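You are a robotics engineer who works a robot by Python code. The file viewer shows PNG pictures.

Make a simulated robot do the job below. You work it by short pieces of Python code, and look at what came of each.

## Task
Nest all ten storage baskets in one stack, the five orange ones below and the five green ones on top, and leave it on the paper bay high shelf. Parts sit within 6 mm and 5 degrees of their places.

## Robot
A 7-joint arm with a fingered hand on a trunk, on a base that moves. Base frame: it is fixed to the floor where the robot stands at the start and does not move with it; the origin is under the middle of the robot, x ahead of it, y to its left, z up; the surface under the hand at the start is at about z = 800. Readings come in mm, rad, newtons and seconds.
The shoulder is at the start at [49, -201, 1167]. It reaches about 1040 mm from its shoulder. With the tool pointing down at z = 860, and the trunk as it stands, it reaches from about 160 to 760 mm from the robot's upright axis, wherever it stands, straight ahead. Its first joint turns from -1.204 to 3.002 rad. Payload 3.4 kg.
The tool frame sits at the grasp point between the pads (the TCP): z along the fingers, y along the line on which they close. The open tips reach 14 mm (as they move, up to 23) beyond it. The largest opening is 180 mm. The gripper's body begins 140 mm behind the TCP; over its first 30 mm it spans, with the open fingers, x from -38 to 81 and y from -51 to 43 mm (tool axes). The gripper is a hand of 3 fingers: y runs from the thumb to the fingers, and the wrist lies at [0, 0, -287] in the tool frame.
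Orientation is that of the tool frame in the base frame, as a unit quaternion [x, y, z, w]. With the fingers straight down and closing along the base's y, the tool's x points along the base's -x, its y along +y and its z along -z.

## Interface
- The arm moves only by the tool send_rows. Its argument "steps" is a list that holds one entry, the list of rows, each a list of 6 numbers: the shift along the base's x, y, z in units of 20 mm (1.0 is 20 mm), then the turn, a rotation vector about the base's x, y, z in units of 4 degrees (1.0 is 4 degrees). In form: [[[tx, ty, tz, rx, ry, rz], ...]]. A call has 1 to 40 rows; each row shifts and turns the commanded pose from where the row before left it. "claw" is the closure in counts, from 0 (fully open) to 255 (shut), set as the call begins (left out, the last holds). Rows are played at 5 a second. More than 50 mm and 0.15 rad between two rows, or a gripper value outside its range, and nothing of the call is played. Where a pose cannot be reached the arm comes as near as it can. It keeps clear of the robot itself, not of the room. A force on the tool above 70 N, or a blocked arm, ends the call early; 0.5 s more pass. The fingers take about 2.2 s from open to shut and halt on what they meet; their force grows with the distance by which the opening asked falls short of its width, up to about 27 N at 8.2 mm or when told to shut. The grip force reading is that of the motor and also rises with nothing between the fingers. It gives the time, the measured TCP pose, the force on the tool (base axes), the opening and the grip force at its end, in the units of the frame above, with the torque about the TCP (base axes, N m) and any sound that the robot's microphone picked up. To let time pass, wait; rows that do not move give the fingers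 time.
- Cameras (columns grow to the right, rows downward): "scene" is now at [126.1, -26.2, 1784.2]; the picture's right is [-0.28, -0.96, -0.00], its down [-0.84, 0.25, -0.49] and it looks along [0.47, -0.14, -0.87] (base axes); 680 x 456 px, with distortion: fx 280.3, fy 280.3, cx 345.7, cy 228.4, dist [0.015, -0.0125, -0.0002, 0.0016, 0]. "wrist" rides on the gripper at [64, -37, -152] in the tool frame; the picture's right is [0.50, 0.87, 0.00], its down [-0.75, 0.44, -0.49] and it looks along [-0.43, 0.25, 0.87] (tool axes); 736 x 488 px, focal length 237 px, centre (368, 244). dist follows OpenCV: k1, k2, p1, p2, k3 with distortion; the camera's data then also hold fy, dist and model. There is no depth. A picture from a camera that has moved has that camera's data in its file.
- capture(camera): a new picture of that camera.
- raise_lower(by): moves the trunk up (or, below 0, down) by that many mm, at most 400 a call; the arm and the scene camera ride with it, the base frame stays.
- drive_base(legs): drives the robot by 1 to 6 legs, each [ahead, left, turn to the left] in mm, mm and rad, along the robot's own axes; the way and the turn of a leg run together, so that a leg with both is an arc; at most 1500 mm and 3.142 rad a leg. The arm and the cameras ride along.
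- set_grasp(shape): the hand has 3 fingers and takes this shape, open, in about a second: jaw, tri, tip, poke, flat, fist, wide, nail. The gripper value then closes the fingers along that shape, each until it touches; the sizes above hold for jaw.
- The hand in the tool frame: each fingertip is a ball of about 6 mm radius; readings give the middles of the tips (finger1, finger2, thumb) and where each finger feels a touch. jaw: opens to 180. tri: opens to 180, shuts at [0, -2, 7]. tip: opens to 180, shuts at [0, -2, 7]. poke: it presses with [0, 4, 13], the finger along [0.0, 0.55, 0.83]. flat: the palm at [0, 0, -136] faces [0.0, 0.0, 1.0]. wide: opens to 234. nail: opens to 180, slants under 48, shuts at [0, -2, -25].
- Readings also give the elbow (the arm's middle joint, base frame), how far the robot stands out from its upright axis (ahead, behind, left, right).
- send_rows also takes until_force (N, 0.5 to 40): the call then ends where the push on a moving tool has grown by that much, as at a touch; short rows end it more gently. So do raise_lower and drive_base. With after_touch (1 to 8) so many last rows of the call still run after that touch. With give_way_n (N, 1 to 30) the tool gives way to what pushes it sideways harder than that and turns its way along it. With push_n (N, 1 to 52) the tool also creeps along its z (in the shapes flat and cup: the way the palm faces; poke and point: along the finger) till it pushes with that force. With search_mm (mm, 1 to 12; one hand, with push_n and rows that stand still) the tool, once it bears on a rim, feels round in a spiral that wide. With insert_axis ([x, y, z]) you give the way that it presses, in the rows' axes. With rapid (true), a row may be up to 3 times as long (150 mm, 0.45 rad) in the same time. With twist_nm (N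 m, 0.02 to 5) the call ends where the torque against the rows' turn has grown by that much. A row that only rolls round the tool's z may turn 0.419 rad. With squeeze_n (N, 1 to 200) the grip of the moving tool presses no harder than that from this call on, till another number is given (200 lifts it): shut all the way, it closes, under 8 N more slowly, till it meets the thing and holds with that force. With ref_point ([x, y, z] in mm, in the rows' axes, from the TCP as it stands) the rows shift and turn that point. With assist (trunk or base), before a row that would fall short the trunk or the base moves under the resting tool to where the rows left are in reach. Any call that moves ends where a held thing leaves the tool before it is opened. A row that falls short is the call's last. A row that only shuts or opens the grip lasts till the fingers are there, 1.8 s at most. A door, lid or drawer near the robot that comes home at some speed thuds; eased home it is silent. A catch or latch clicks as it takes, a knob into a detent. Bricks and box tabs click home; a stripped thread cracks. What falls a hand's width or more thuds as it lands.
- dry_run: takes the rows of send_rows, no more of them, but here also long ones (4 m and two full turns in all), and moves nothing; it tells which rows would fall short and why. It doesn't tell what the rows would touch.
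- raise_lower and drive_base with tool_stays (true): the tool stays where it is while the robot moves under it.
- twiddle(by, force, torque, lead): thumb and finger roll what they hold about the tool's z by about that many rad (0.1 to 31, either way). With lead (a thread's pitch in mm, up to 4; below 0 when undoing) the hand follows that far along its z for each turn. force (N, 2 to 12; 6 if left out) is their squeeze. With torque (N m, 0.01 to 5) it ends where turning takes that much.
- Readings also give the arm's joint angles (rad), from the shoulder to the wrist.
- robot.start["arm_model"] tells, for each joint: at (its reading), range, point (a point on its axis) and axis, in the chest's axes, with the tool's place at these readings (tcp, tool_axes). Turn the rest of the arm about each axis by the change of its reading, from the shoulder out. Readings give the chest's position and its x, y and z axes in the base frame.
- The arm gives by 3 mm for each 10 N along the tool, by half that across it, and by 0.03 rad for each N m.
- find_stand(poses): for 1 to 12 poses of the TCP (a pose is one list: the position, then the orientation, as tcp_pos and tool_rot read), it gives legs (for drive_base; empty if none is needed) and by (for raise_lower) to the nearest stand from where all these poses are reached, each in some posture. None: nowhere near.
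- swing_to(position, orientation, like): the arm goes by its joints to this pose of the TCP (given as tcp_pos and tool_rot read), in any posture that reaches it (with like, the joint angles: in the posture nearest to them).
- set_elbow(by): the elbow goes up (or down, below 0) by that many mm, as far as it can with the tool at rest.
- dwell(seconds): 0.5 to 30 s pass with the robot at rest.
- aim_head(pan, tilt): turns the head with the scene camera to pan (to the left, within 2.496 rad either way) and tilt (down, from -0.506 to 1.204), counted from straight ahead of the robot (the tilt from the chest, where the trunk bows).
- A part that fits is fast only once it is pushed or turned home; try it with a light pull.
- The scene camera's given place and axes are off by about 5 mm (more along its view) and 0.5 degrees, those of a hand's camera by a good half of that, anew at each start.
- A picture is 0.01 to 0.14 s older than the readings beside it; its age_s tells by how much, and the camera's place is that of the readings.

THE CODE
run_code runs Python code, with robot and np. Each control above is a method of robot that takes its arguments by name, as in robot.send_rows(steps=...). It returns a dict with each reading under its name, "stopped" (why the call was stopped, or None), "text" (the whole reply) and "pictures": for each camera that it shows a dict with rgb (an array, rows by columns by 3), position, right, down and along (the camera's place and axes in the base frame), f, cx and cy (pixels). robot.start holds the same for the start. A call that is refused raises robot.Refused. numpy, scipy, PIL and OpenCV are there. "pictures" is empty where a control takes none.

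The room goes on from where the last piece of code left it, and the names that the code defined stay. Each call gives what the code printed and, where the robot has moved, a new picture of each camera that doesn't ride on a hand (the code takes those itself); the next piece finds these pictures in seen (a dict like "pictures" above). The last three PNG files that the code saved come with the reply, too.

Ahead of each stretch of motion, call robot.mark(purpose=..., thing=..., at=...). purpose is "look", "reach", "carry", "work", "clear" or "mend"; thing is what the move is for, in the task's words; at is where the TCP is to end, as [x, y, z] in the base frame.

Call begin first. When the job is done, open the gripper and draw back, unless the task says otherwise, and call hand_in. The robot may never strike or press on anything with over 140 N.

Request:
begin()

```text
The code runs in /workdir/runs/start0.
t: 0.0
tcp_pos: [459.7, -126.4, 1152.8]
tool_rot: [0.0, 1.0, 0.001, -0.001]
force: [0.7, -0.3, -0.2]
wrist_torque: [-0.02, 0.0, 0.0]
finger_gap: 179.9
grasp_force: 0.0
shape: jaw
fingertips: [[82.8, 47.7, 7.0], [-81.9, 48.2, 7.4], [-0.1, -95.8, 7.1]]
joint angles: [2.011, 0.686, -1.304, 1.676, -1.229, 2.011, 2.672]
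elbow: [342.2, -421.3, 1282.2]
trunk travel left (down, up): [-275.0, 267.0]
robot x, y, heading: [1.2, 3.2, 0.0]
stands out: [573.0, 255.0, 236.0, 505.0]
chest position: [32.7, -3.0, 1168.7]
chest axes: [[0.9951, 0.0004, -0.0992], [0.0, 1.0, 0.0039], [0.0992, -0.0039, 0.9951]]
head pan, tilt: [-0.288, 1.056]
at 0 s; pictures: scene
```

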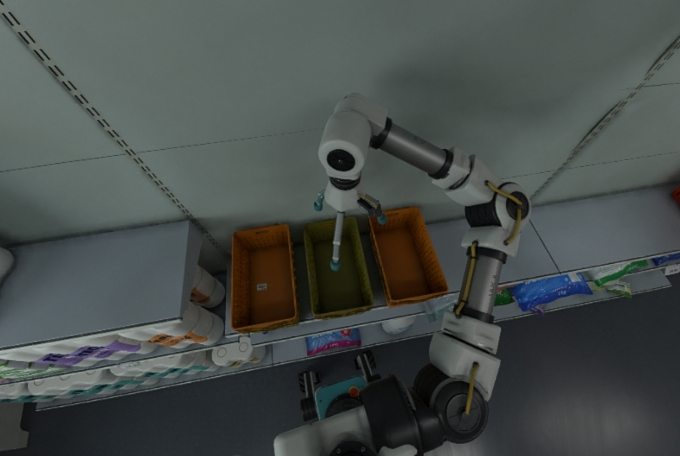

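```python
import numpy as np, cv2
from PIL import Image
s=robot.start
for k,v in s.items():
    if k not in('pictures','text'): print(k, v)
for k,p in s['pictures'].items():
    print(k,{a:b for a,b in p.items() if a!='rgb'})
def save(p,name,scale=2,crop=None,gain=1.0):
    a=p['rgb'] if isinstance(p,dict) else p
    if crop: a=a[crop[1]:crop[3],crop[0]:crop[2]]
    a=np.clip(255*(a/255.)**(1/gain),0,255).astype(np.uint8)
    a=cv2.resize(a,None,fx=scale,fy=scale,interpolation=cv2.INTER_CUBIC)
    Image.fromarray(a).save(name)
p=s['pictures']['scene']
save(p,'a.png',2,gain=1.5)
save(p,'b.png',5,(200,180,480,360),gain=1.5)
r=robot.capture(camera='wrist')
print(r.keys())
w=r['pictures']['wrist']
print({a:b for a,b in w.items() if a!='rgb'})
save(w,'c.png',2,gain=1.3)
```

```text
stopped None
t 0.0
tcp_pos [459.7, -126.4, 1152.8]
tool_rot [0.0, 1.0, 0.001, -0.001]
force [0.7, -0.3, -0.2]
wrist_torque [-0.02, 0.0, 0.0]
finger_gap 179.9
grasp_force 0.0
shape jaw
fingertips [[82.8, 47.7, 7.0], [-81.9, 48.2, 7.4], [-0.1, -95.8, 7.1]]
joint angles [2.011, 0.686, -1.304, 1.676, -1.229, 2.011, 2.672]
elbow [342.2, -421.3, 1282.2]
trunk travel left (down, up) [-275.0, 267.0]
robot x, y, heading [1.2, 3.2, 0.0]
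stands out [573.0, 255.0, 236.0, 505.0]
chest position [32.7, -3.0, 1168.7]
chest axes [[0.9951, 0.0004, -0.0992], [0.0, 1.0, 0.0039], [0.0992, -0.0039, 0.9951]]
head pan, tilt [-0.288, 1.056]
arm_model {'at': [2.01027, 0.68557, -1.30428, 1.67482, -1.22941, 2.01027, 2.67245], 'range': [[-1.15192, 2.96706], [-0.40143, 2.56563], [-2.56563, 2.56563], [0.03491, 2.51327], [-2.86234, 2.86234], [-2.00713, 2.00713], [-3.00197, 3.00197]], 'point': [[15.9, -121.5, 0.8], [15.8, -196.4, 1.1], [96.5, -269.4, 39.7], [299.0, -415.6, 145.6], [364.2, -341.2, 210.2], [393.3, -115.6, 315.0], [398.9, -115.9, 260.2]], 'axis': [[-0.0004, -1.0, 0.0039], [0.4286, -0.0037, -0.9035], [0.6991, -0.6321, 0.3342], [-0.5642, -0.2006, 0.8009], [0.3643, 0.81, 0.4595], [-0.8871, 0.452, -0.0936], [0.1016, -0.0067, -0.9948]], 'slides': [False, False, False, False, False, False, False], 'tcp': [422.5, -117.5, 29.2], 'tool_axes': [[-0.9948, -0.0002, -0.1016], [0.0005, 1.0, -0.0067], [0.1016, -0.0067, -0.9948]]}
scene {'position': array([ 126.1,  -26.2, 1784.2]), 'right': array([-0.2842, -0.9588, -0.0028]), 'down': array([-0.8359,  0.2492, -0.489 ]), 'along': array([ 0.4696, -0.1367, -0.8723]), 'f': 280.3, 'cx': 345.7, 'cy': 228.4, 'fy': 280.3, 'dist': array([ 0.015 , -0.0125, -0.0002,  0.0016,  0.    ]), 'model': 'radial', 'age_s': 0.027}
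wrist {'position': array([ 395.9, -162.2, 1305. ]), 'right': array([-0.4993,  0.8664,  0.0022]), 'down': array([0.7547, 0.4336, 0.4924]), 'along': array([ 0.4256,  0.2476, -0.8703]), 'f': 237.1, 'cx': 368.0, 'cy': 244.0, 'age_s': 0.049}
dict_keys(['stopped', 'text', 'taken', 'pictures'])
{'position': array([ 395.9, -162.2, 1305. ]), 'right': array([-0.4993,  0.8664,  0.0022]), 'down': array([0.7547, 0.4336, 0.4924]), 'along': array([ 0.4256,  0.2476, -0.8703]), 'f': 237.1, 'cx': 368.0, 'cy': 244.0, 'age_s': 0.049}
at 0 s; pictures: a.png, b.png, c.png
```

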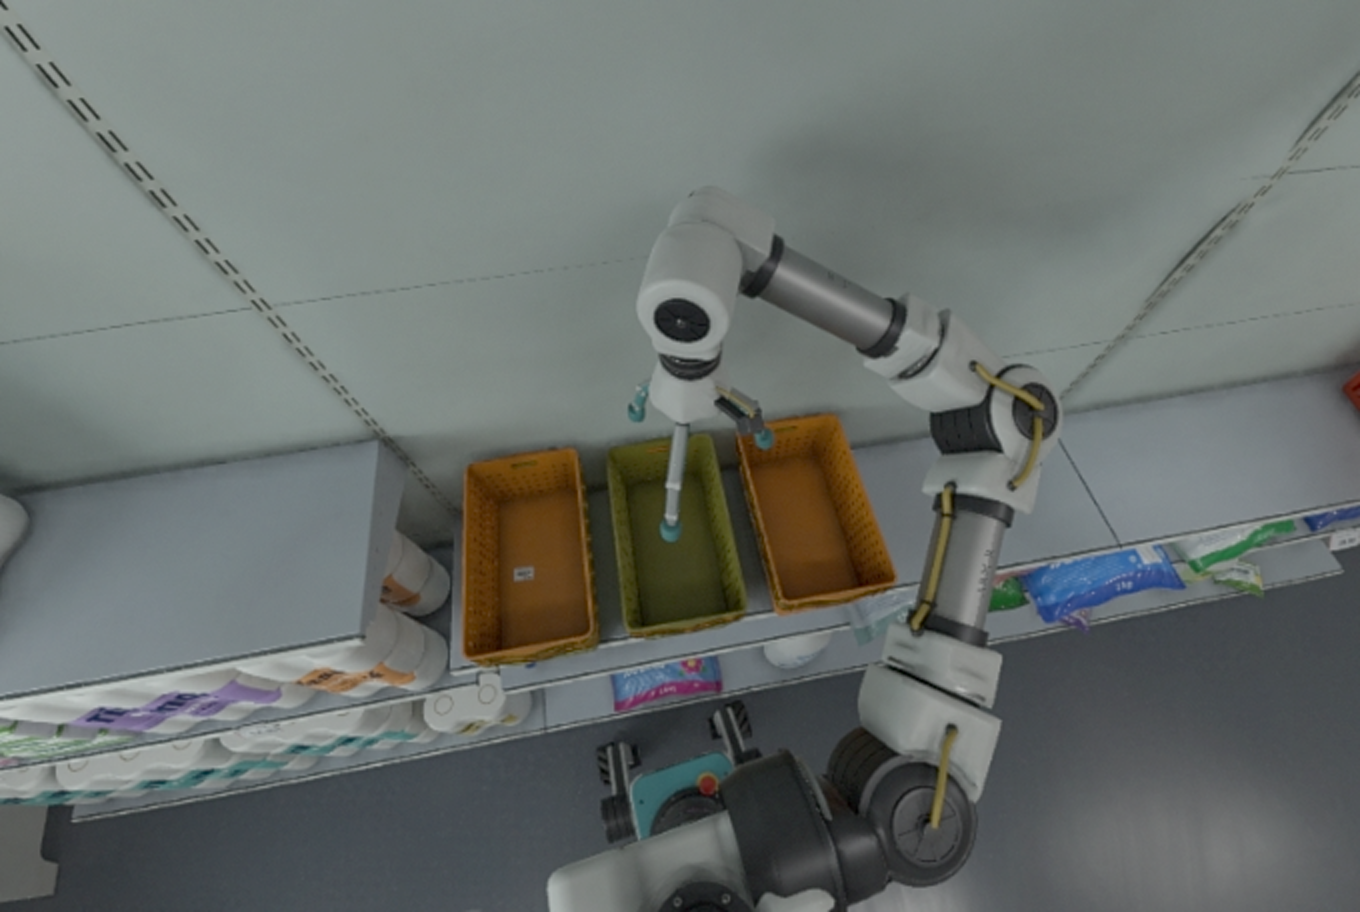

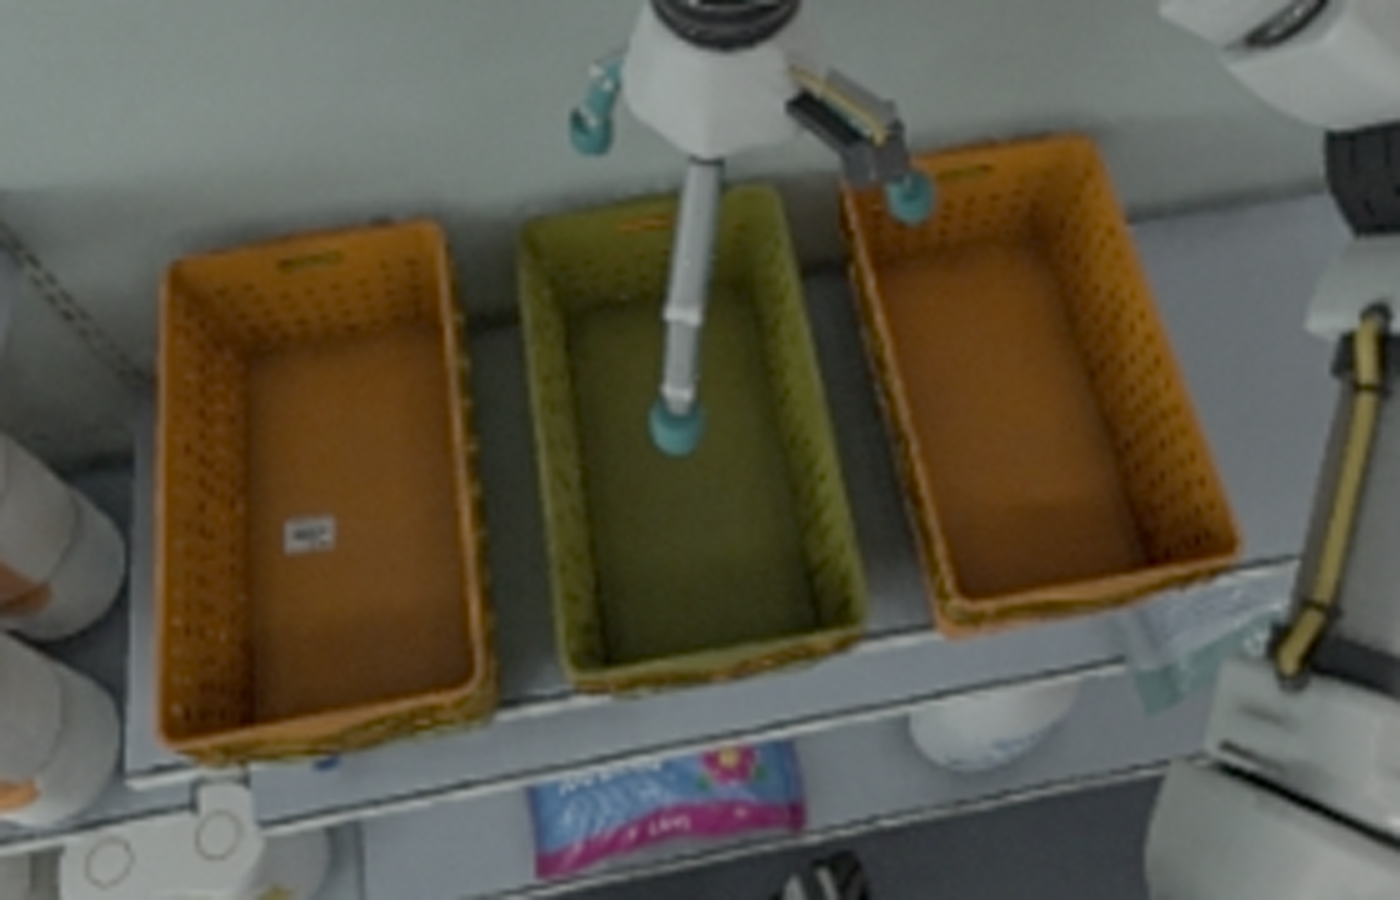

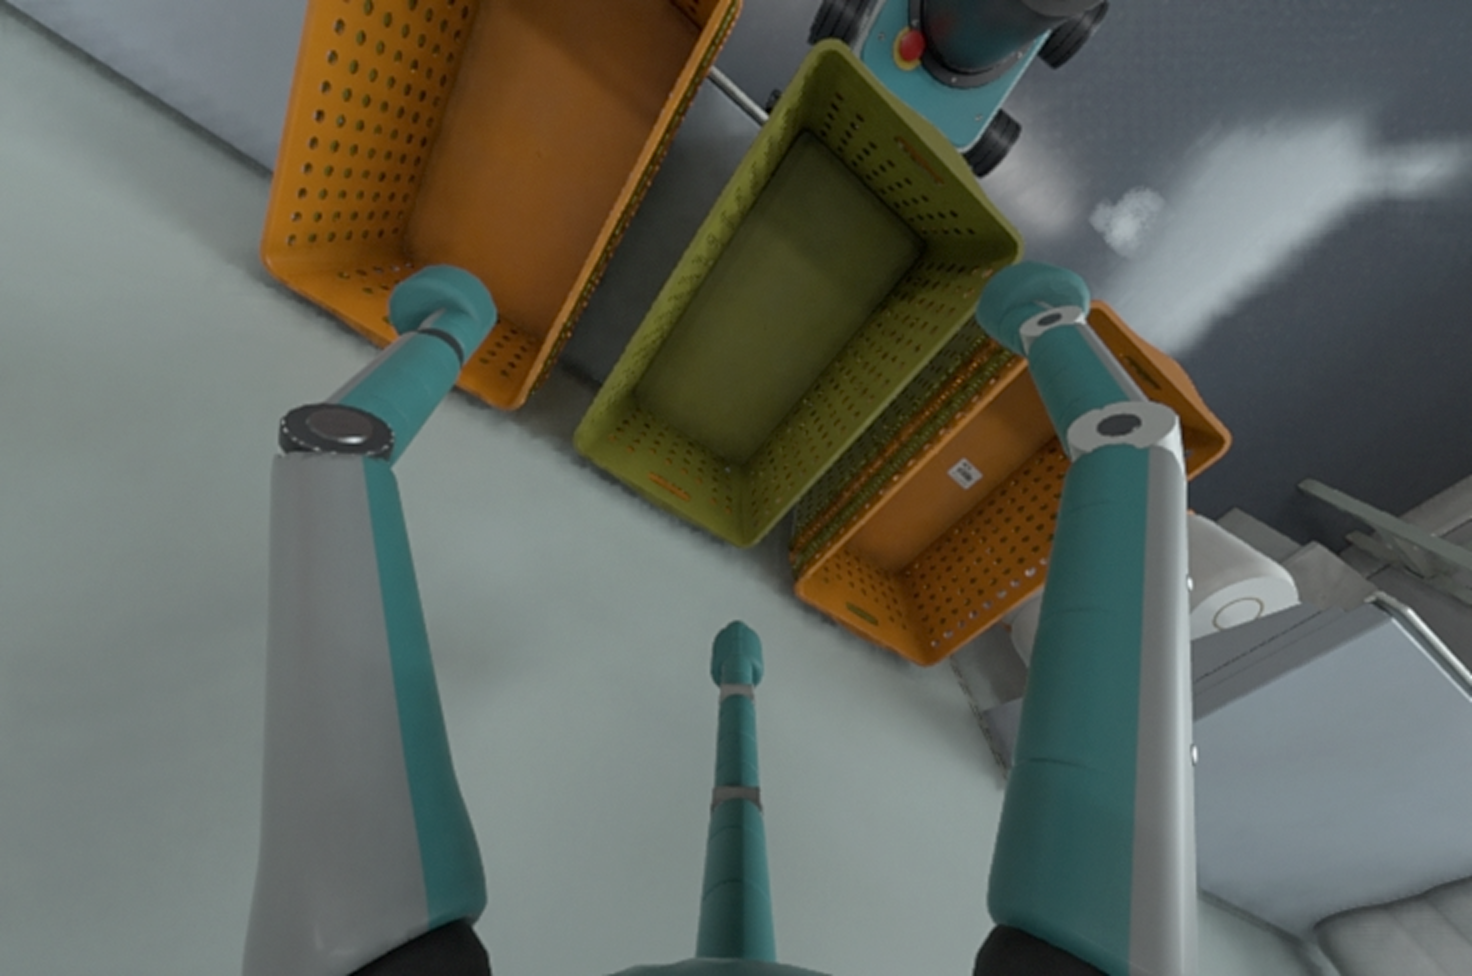

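```python
def cap(cam,n=1):
    acc=None
    for i in range(n):
        p=robot.capture(camera=cam)['pictures'][cam]
        a=p['rgb'].astype(float); acc=a if acc is None else acc+a
    p=dict(p); p['rgb']=acc/n
    return p
def Kof(p): return np.array([[p['f'],0,p['cx']],[0,p.get('fy',p['f']),p['cy']],[0,0,1.]])
def Rof(p): return np.array([p['right'],p['down'],p['along']])
def ray(p,uv):
    d=p.get('dist',None)
    n=cv2.undistortPoints(np.array([[uv]],float),Kof(p),None if d is None else np.array(d,float))[0,0]
    v=Rof(p).T@np.array([n[0],n[1],1.]); return v/np.linalg.norm(v)
def proj(p,X):
    X=np.atleast_2d(np.array(X,float)); c=(X-p['position'])@Rof(p).T
    d=p.get('dist',None)
    uv,_=cv2.projectPoints(c,np.zeros(3),np.zeros(3),Kof(p),None if d is None else np.array(d,float))
    return uv[:,0]
def onz(p,uv,z):
    r=ray(p,uv); t=(z-p['position'][2])/r[2]; return p['position']+t*r
def tri(obs):
    A=np.zeros((3,3));b=np.zeros(3)
    for p,uv in obs:
        r=ray(p,uv);M=np.eye(3)-np.outer(r,r);A+=M;b+=M@p['position']
    X=np.linalg.solve(A,b)
    return X,[float(np.linalg.norm(proj(p,X)[0]-uv)) for p,uv in obs]
S0=cap('scene',6); W0=cap('wrist',6)
save(W0,'a.png',6,(380,130,630,345),gain=1.5)
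save(W0,'b.png',5,(120,0,400,240),gain=1.5)
save(S0,'c.png',6,(215,195,465,345),gain=1.6)
# corners (2x coordinates)
c={'G far L':((610,447),(748,547)),'G far R':((711,434),(574,440)),'G near R':((747,604),(830,38)),'G near L':((627,630),(1024,245)),
'L farL':((464,465),(930,666)),'L farR':((577,448),(795,592)),'L nearL':((464,657),(1232,440)),'R farL':((737,432),(515,410)),'R farR':((837,415),(262,260))}
for k,(a,b) in c.items():
    print(k,tri([(S0,np.array(a)/2-.25),(W0,np.array(b)/2-.25)]))
```

```text
G far L (array([615.15351192, -27.03596844, 968.52261337]), [2.1861102465330626, 4.180473655946545])
G far R (array([ 579.31954312, -193.53544591,  991.72537002]), [1.7993095532266312, 4.126535608106892])
G near R (array([ 303.65100974, -159.411572  ,  986.9325879 ]), [0.47877435387280637, 1.5266721512375752])
G near L (array([318.86469622,  10.47657636, 962.83427598]), [2.0832349968319837, 4.873062196119553])
L farL (array([647.72398402, 210.03253745, 973.93004189]), [1.9942533641668903, 3.2212293013267255])
L farR (array([620.89957259,  25.52284388, 987.68209319]), [1.247439783807927, 2.354907767444657])
L nearL (array([340.32903575, 231.60289681, 983.66459871]), [2.4664672261486014, 4.59001192807])
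R farL (array([ 580.7115329 , -239.44240626,  980.68180071]), [0.8481447720458577, 1.9996391425188966])
R farR (array([ 575.27844351, -422.7143412 ,  958.57413904]), [1.0451626778376348, 2.8544439936672013])
at 0 s; pictures: a.png, b.png, c.png
```

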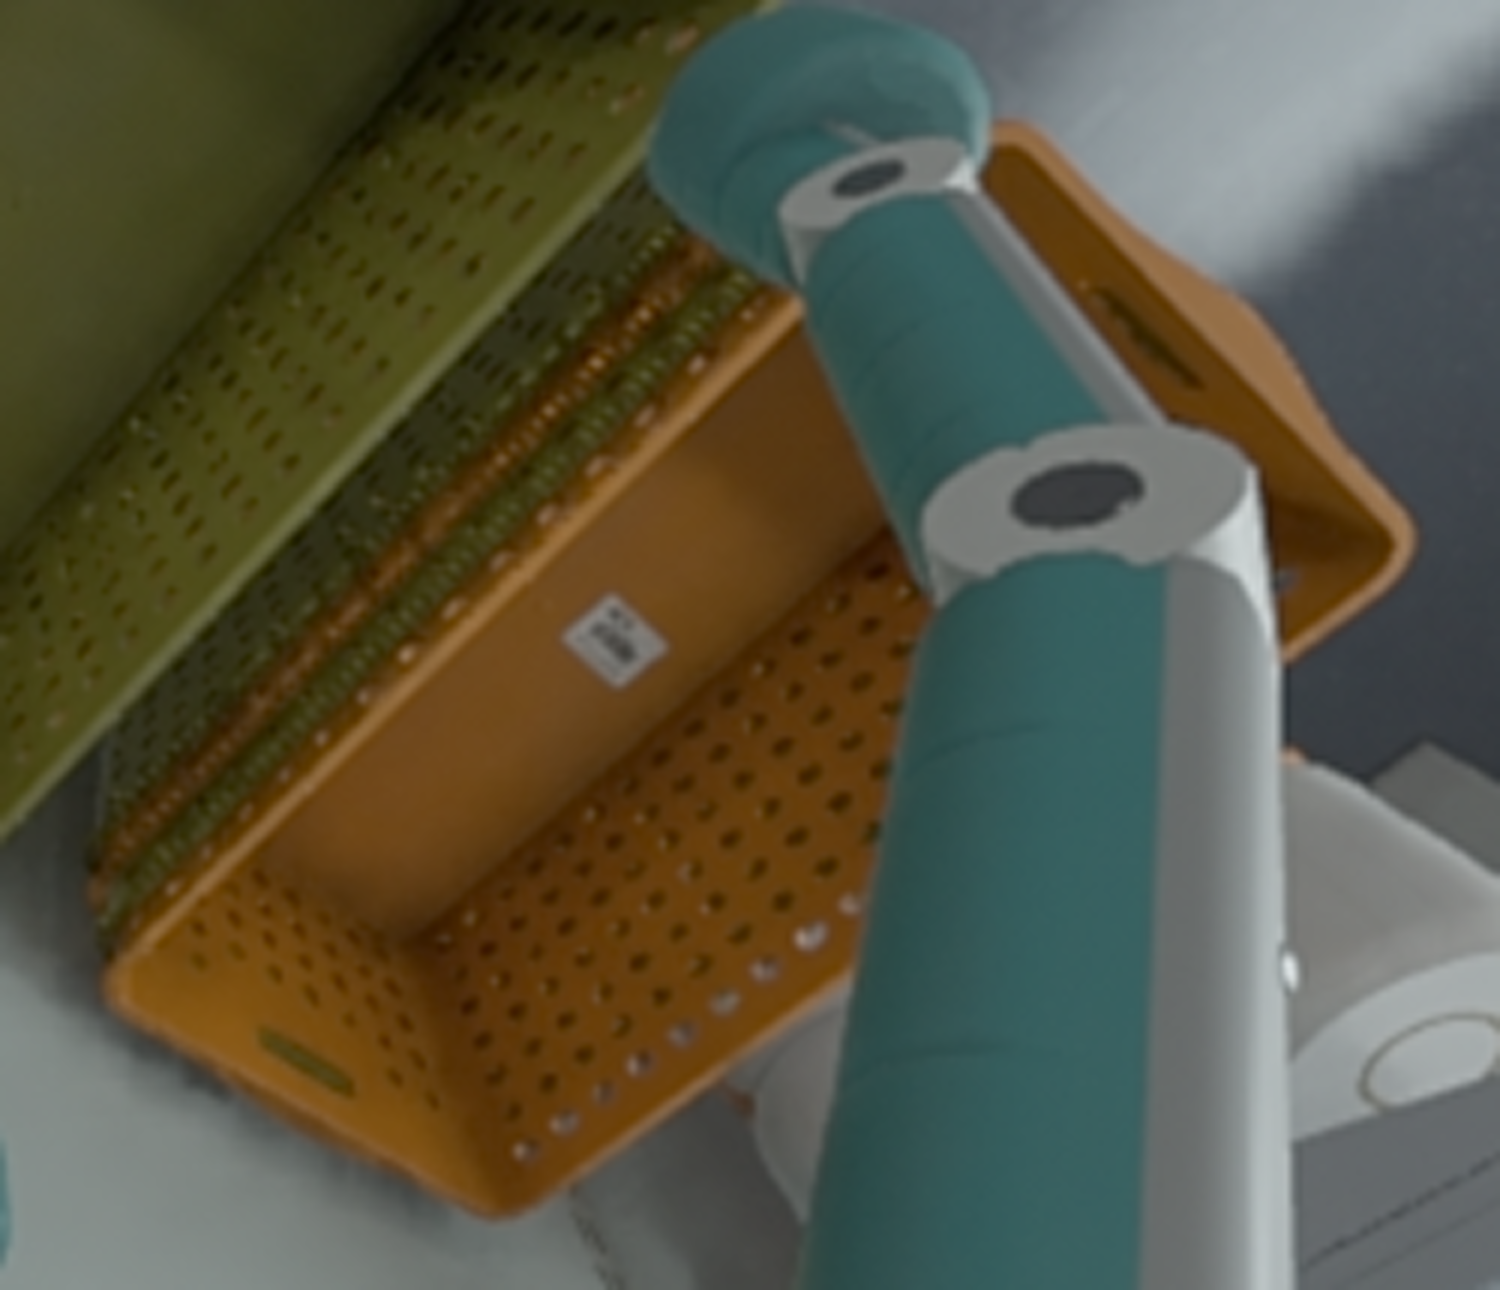

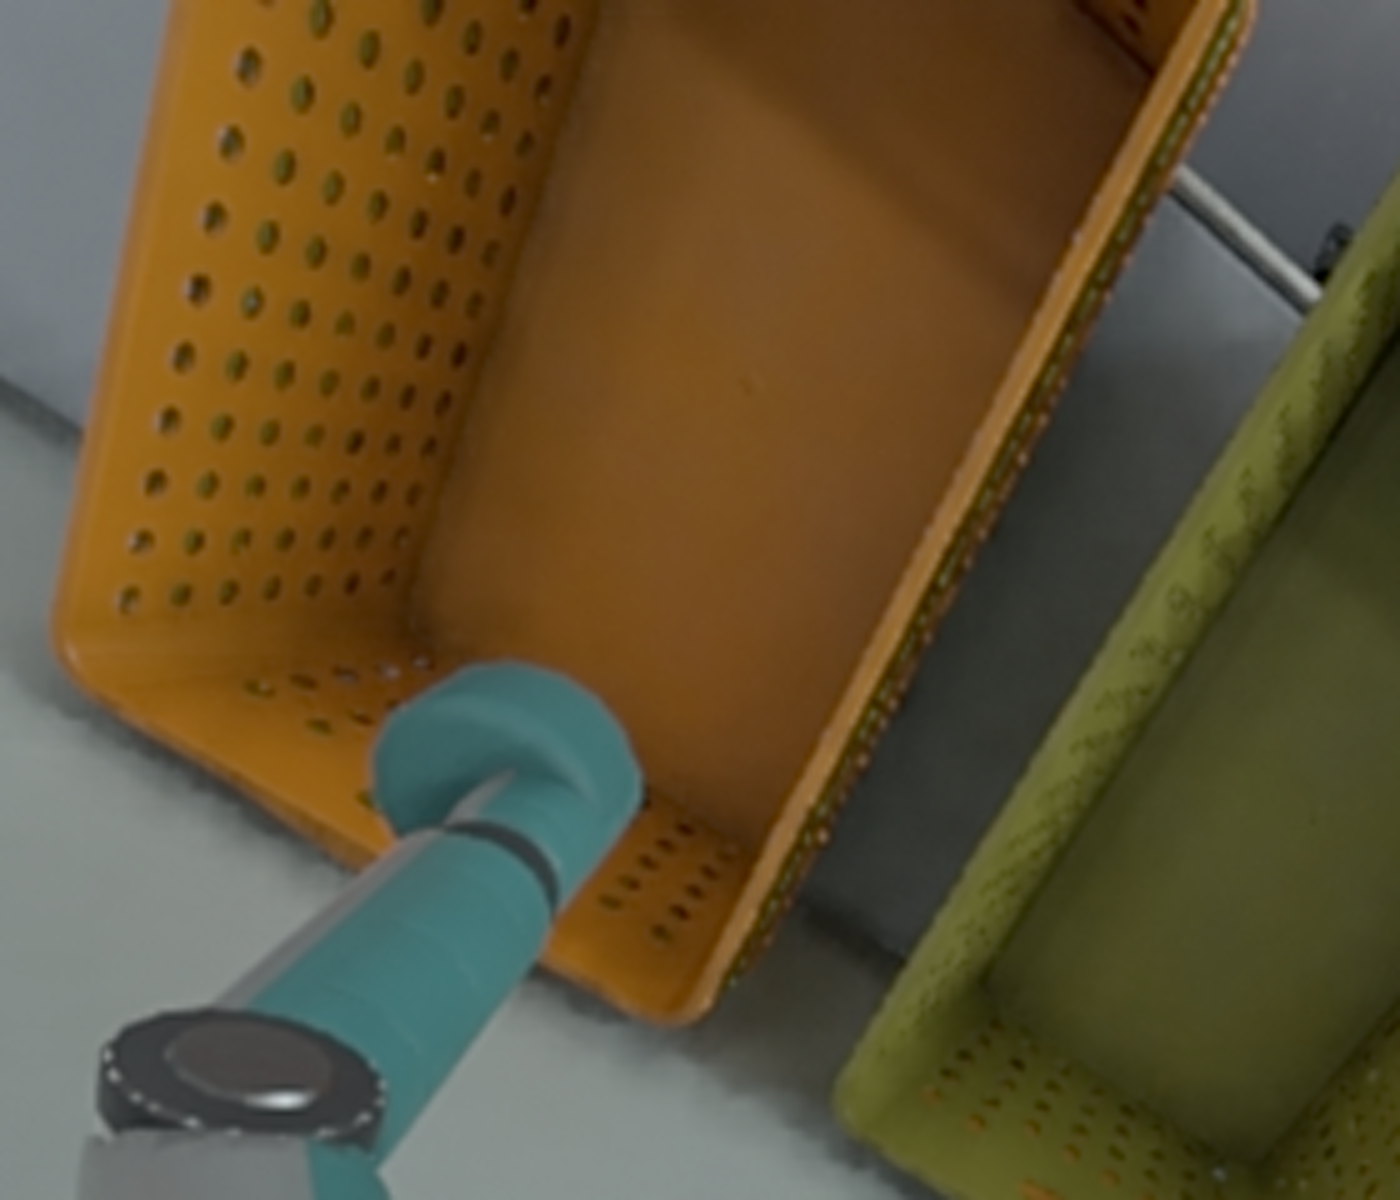

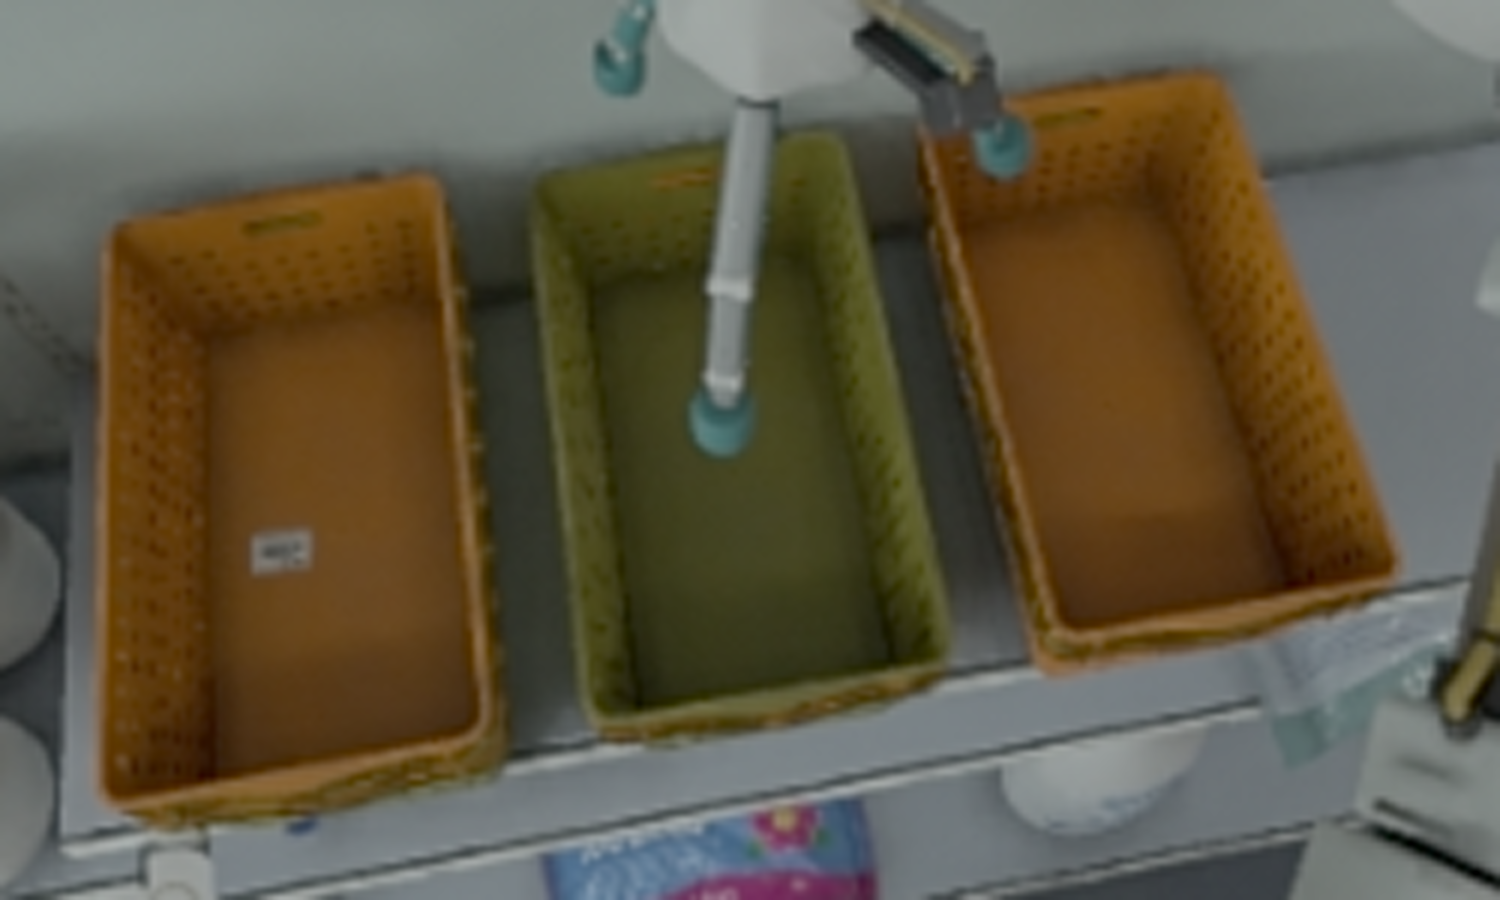

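```python
print(tri([(S0,np.array((364,634))/2-.25),(W0,np.array((1380,597))/2-.25)]))
robot.mark(purpose='look',thing='paper bay high shelf',at=[459.7,-126.4,1152.8])
r=robot.aim_head(pan=0.55,tilt=0.72)
print(r['text'])
S1=cap('scene',6)
save(S1,'a.png',2.2,gain=1.5)
```

```text
(array([ 377.66232007,  319.62633745, 1070.67433488]), [3.1715498187011306, 5.9117469888935155])
t: 1.6
tcp_pos: [459.8, -126.4, 1152.5]
tool_rot: [0.0, 1.0, 0.001, -0.001]
force: [-0.1, -0.1, 0.3]
wrist_torque: [-0.02, 0.01, -0.01]
finger_gap: 179.9
grasp_force: 0.1
shape: jaw
fingertips: [[82.8, 47.7, 7.0], [-81.9, 48.2, 7.4], [-0.1, -95.8, 7.1]]
joint angles: [2.009, 0.686, -1.304, 1.674, -1.229, 2.011, 2.672]
elbow: [342.2, -421.3, 1282.2]
trunk travel left (down, up): [-275.0, 267.0]
robot x, y, heading: [1.2, 3.2, 0.0]
stands out: [573.0, 255.0, 236.0, 506.0]
chest position: [32.7, -3.0, 1168.7]
chest axes: [[0.9951, 0.0004, -0.0992], [0.0, 1.0, 0.0039], [0.0992, -0.0039, 0.9951]]
head pan, tilt: [0.552, 0.723]
at 2 s; pictures: scene, a.png
```

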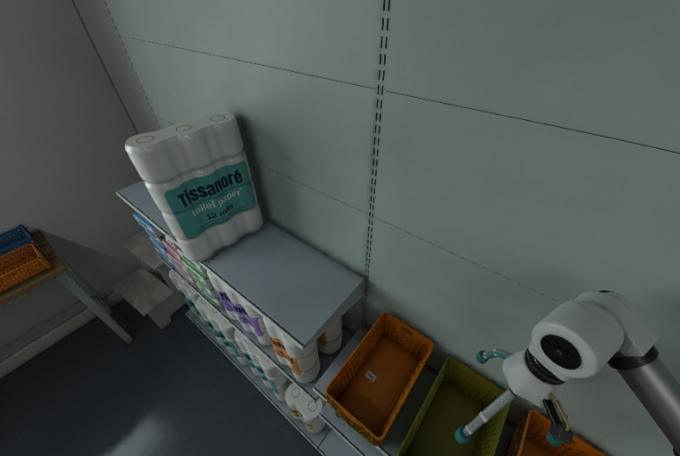

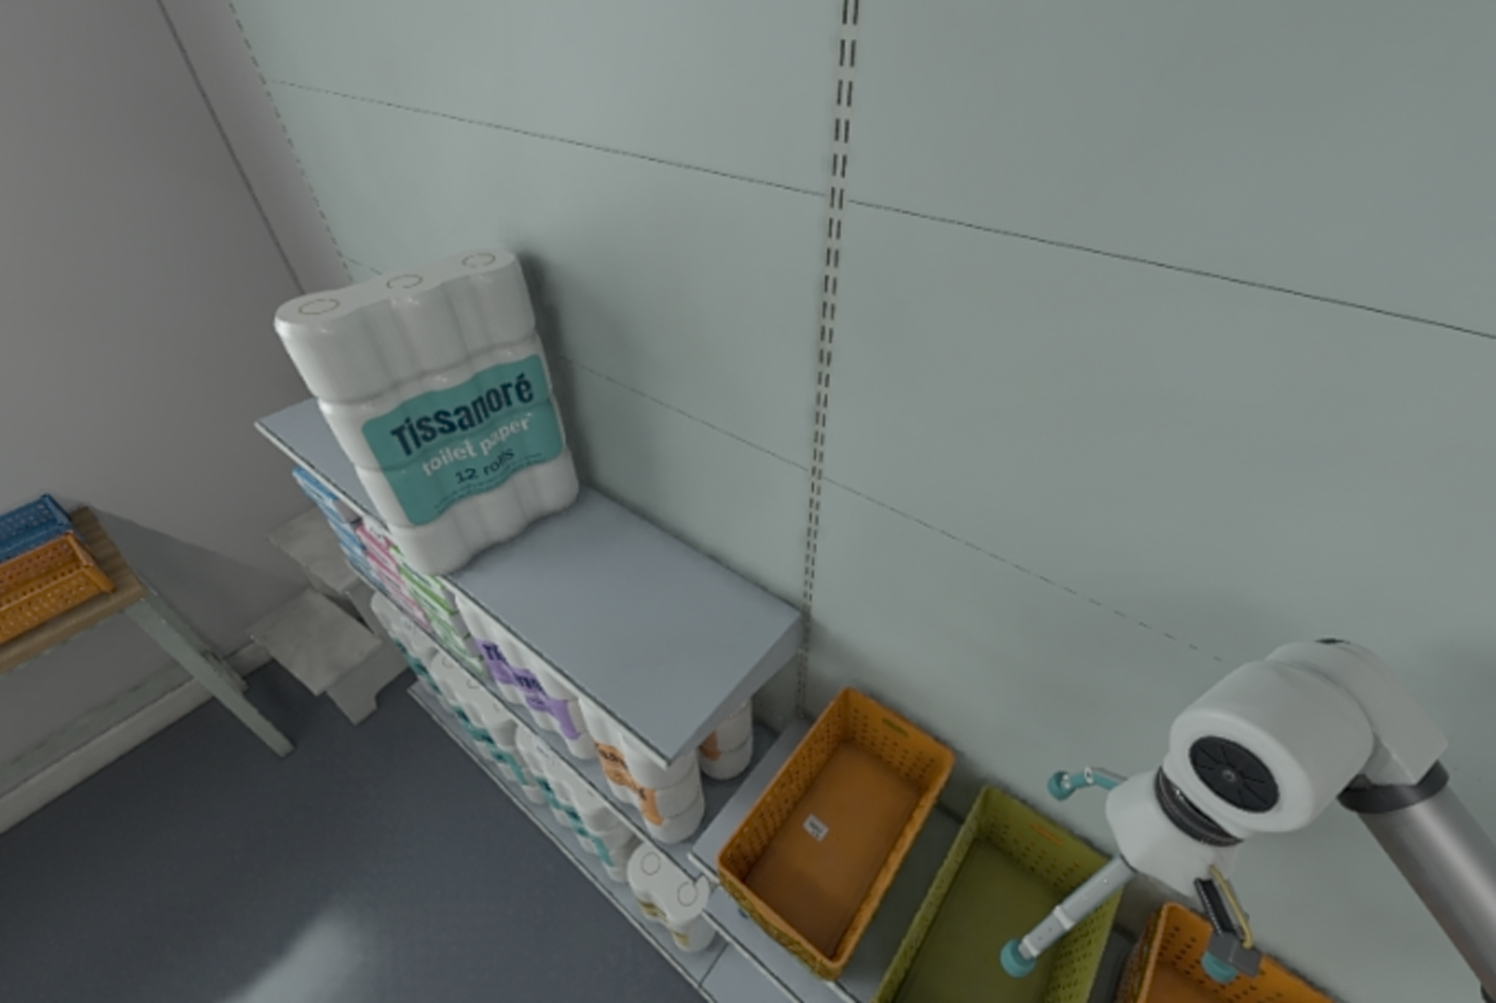

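```python
def grid(p,name,crop,scale,gain=1.5,step=10,draw=None):
    a=p['rgb'][crop[1]:crop[3],crop[0]:crop[2]]
    a=np.clip(255*(a/255.)**(1/gain),0,255).astype(np.uint8)
    a=np.ascontiguousarray(cv2.resize(a,None,fx=scale,fy=scale,interpolation=cv2.INTER_CUBIC))
    T=lambda uv:((np.array(uv)-crop[:2]+.5)*scale-.5)
    if step:
        for u in range((crop[0]//step+1)*step,crop[2],step):
            x=int(T((u,0))[0]); cv2.line(a,(x,0),(x,8),(255,255,0),1); cv2.putText(a,str(u),(x-12,20),0,.38,(255,255,0),1)
        for v in range((crop[1]//step+1)*step,crop[3],step):
            y=int(T((0,v))[1]); cv2.line(a,(0,y),(8,y),(255,255,0),1); cv2.putText(a,str(v),(10,y+4),0,.38,(255,255,0),1)
    for P,col in (draw or []):
        P=np.atleast_2d(P); c=(P-p['position'])@p['along']; P=P[c>5]
        if len(P)==0: continue
        uv=T(proj(p,P))
        if len(uv)==1: cv2.circle(a,tuple(int(x) for x in uv[0]),4,col,1)
        else: cv2.polylines(a,[np.round(uv*16).astype(np.int32)],False,col,1,cv2.LINE_AA,4)
    Image.fromarray(a).save(name)
grid(S1,'a.png',(290,290,520,456),6)
grid(S1,'b.png',(0,200,110,310),8)
grid(W0,'c.png',(440,230,736,488),5)
```

```text
at 2 s; pictures: a.png, b.png, c.png
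```

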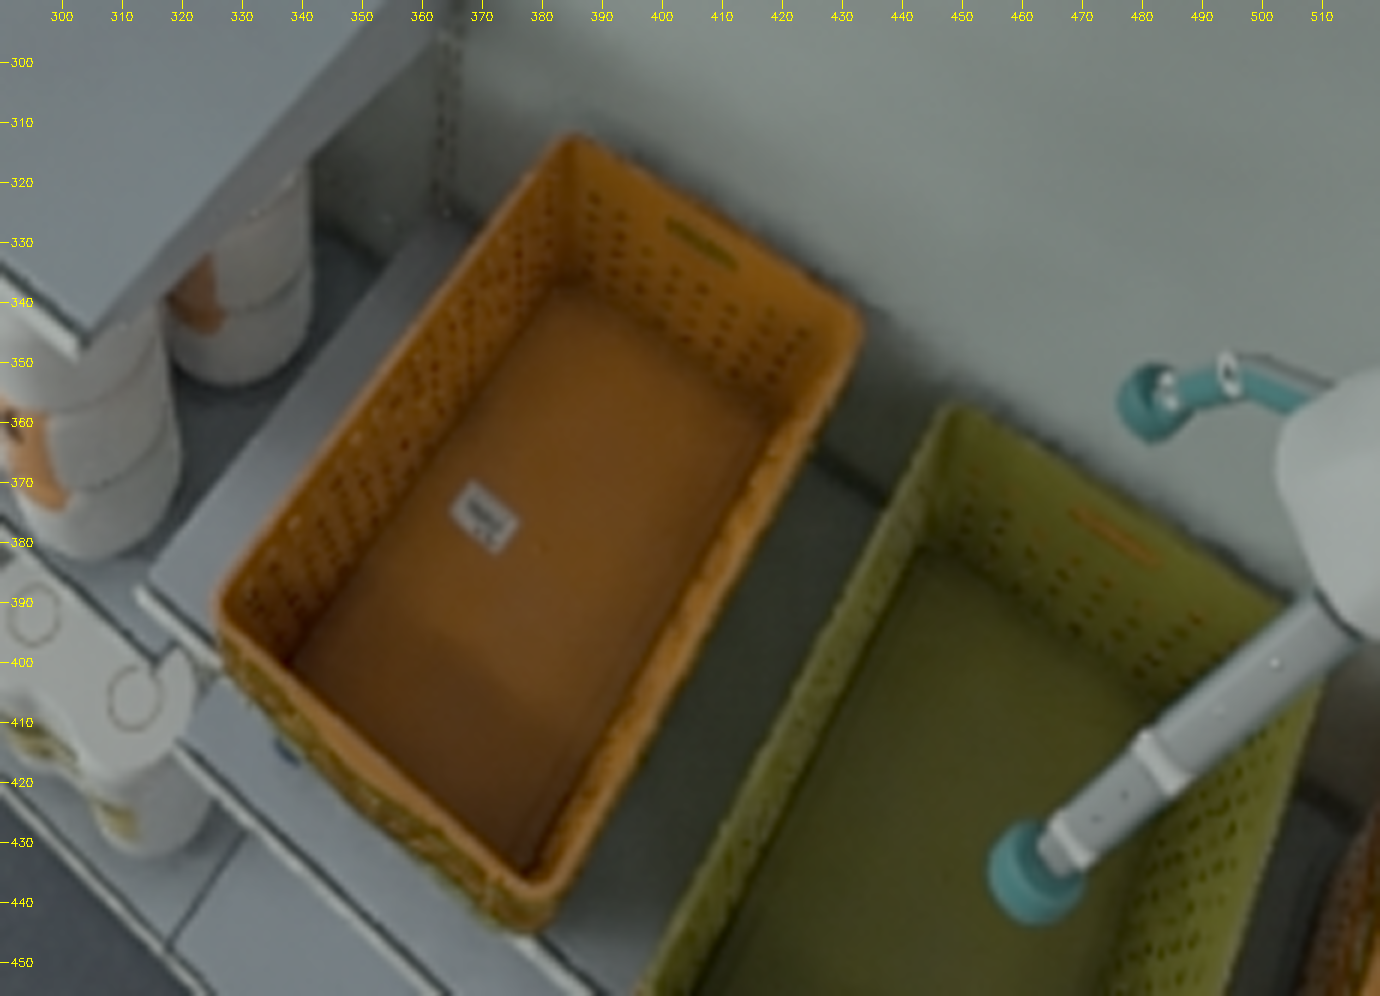

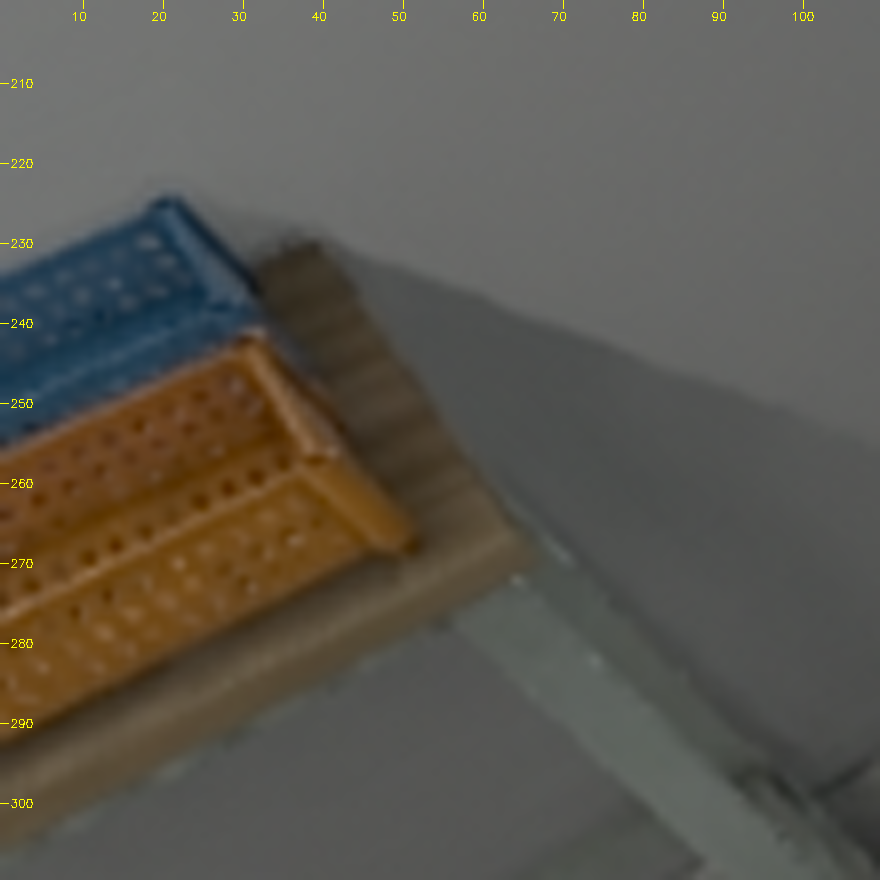

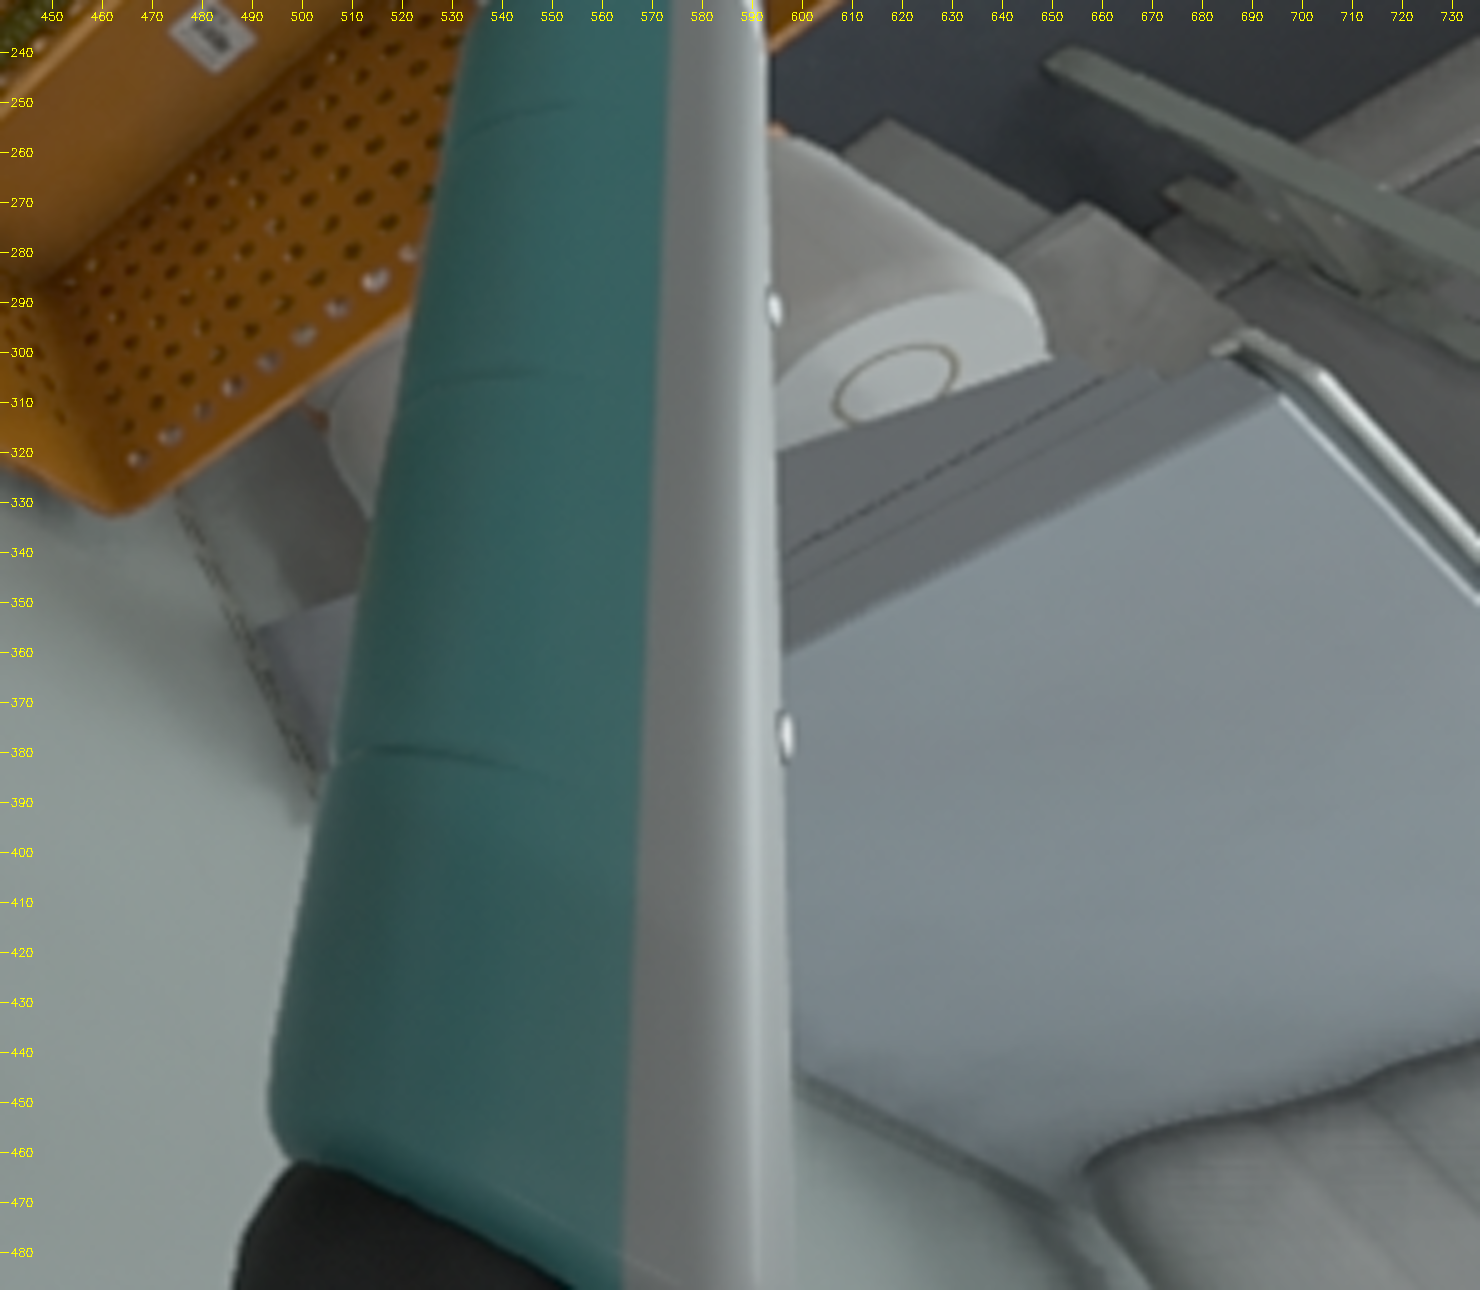

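```python
from scipy.spatial.transform import Rotation as Rot
from scipy.optimize import least_squares
def rrect(cx,cy,yaw,z,L,W,r,n=6,m=12):
    pts=[]
    cs=[(L/2-r,W/2-r,0),(-L/2+r,W/2-r,90),(-L/2+r,-W/2+r,180),(L/2-r,-W/2+r,270)]
    for i,(a,b,t0) in enumerate(cs):
        for t in np.radians(np.linspace(t0,t0+90,n)): pts.append((a+r*np.cos(t),b+r*np.sin(t)))
        a2,b2,t2=cs[(i+1)%4]; e=np.array((a2+r*np.cos(np.radians(t2)),b2+r*np.sin(np.radians(t2)))); s_=np.array(pts[-1])
        for f in np.linspace(0,1,m+2)[1:-1]: pts.append(s_+(e-s_)*f)
    pts.append(pts[0]); P=np.array(pts); c,s_=np.cos(yaw),np.sin(yaw)
    return np.c_[cx+c*P[:,0]-s_*P[:,1],cy+s_*P[:,0]+c*P[:,1],np.full(len(P),z)]
def corr(p,e):
    q=dict(p); R=Rof(p); R2=Rot.from_rotvec(np.radians(e[3:6])).as_matrix().T@R
    q['position']=p['position']+R.T@np.array(e[:3]); q['right'],q['down'],q['along']=R2; return q
def toolR(r): return Rot.from_quat(r['tool_rot']).as_matrix()
tips=np.array(s['tcp_pos'])+np.array(s['fingertips'])@toolR(s).T
def ball(p,X,r):
    t=np.linspace(0,2*np.pi,30); d=X-p['position']; d/=np.linalg.norm(d); a=np.cross(d,[0.3,1,0.1]); a/=np.linalg.norm(a); b=np.cross(d,a)
    return X+r*(np.outer(np.cos(t),a)+np.outer(np.sin(t),b))
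grid(W0,'a.png',(100,0,640,360),2.7,step=20,draw=[(ball(W0,t,7),(255,0,0)) for t in tips])
grid(S0,'b.png',(215,185,465,345),6,draw=[(ball(S0,t,7),(255,0,0)) for t in tips])
```

```text
at 2 s; pictures: a.png, b.png
```

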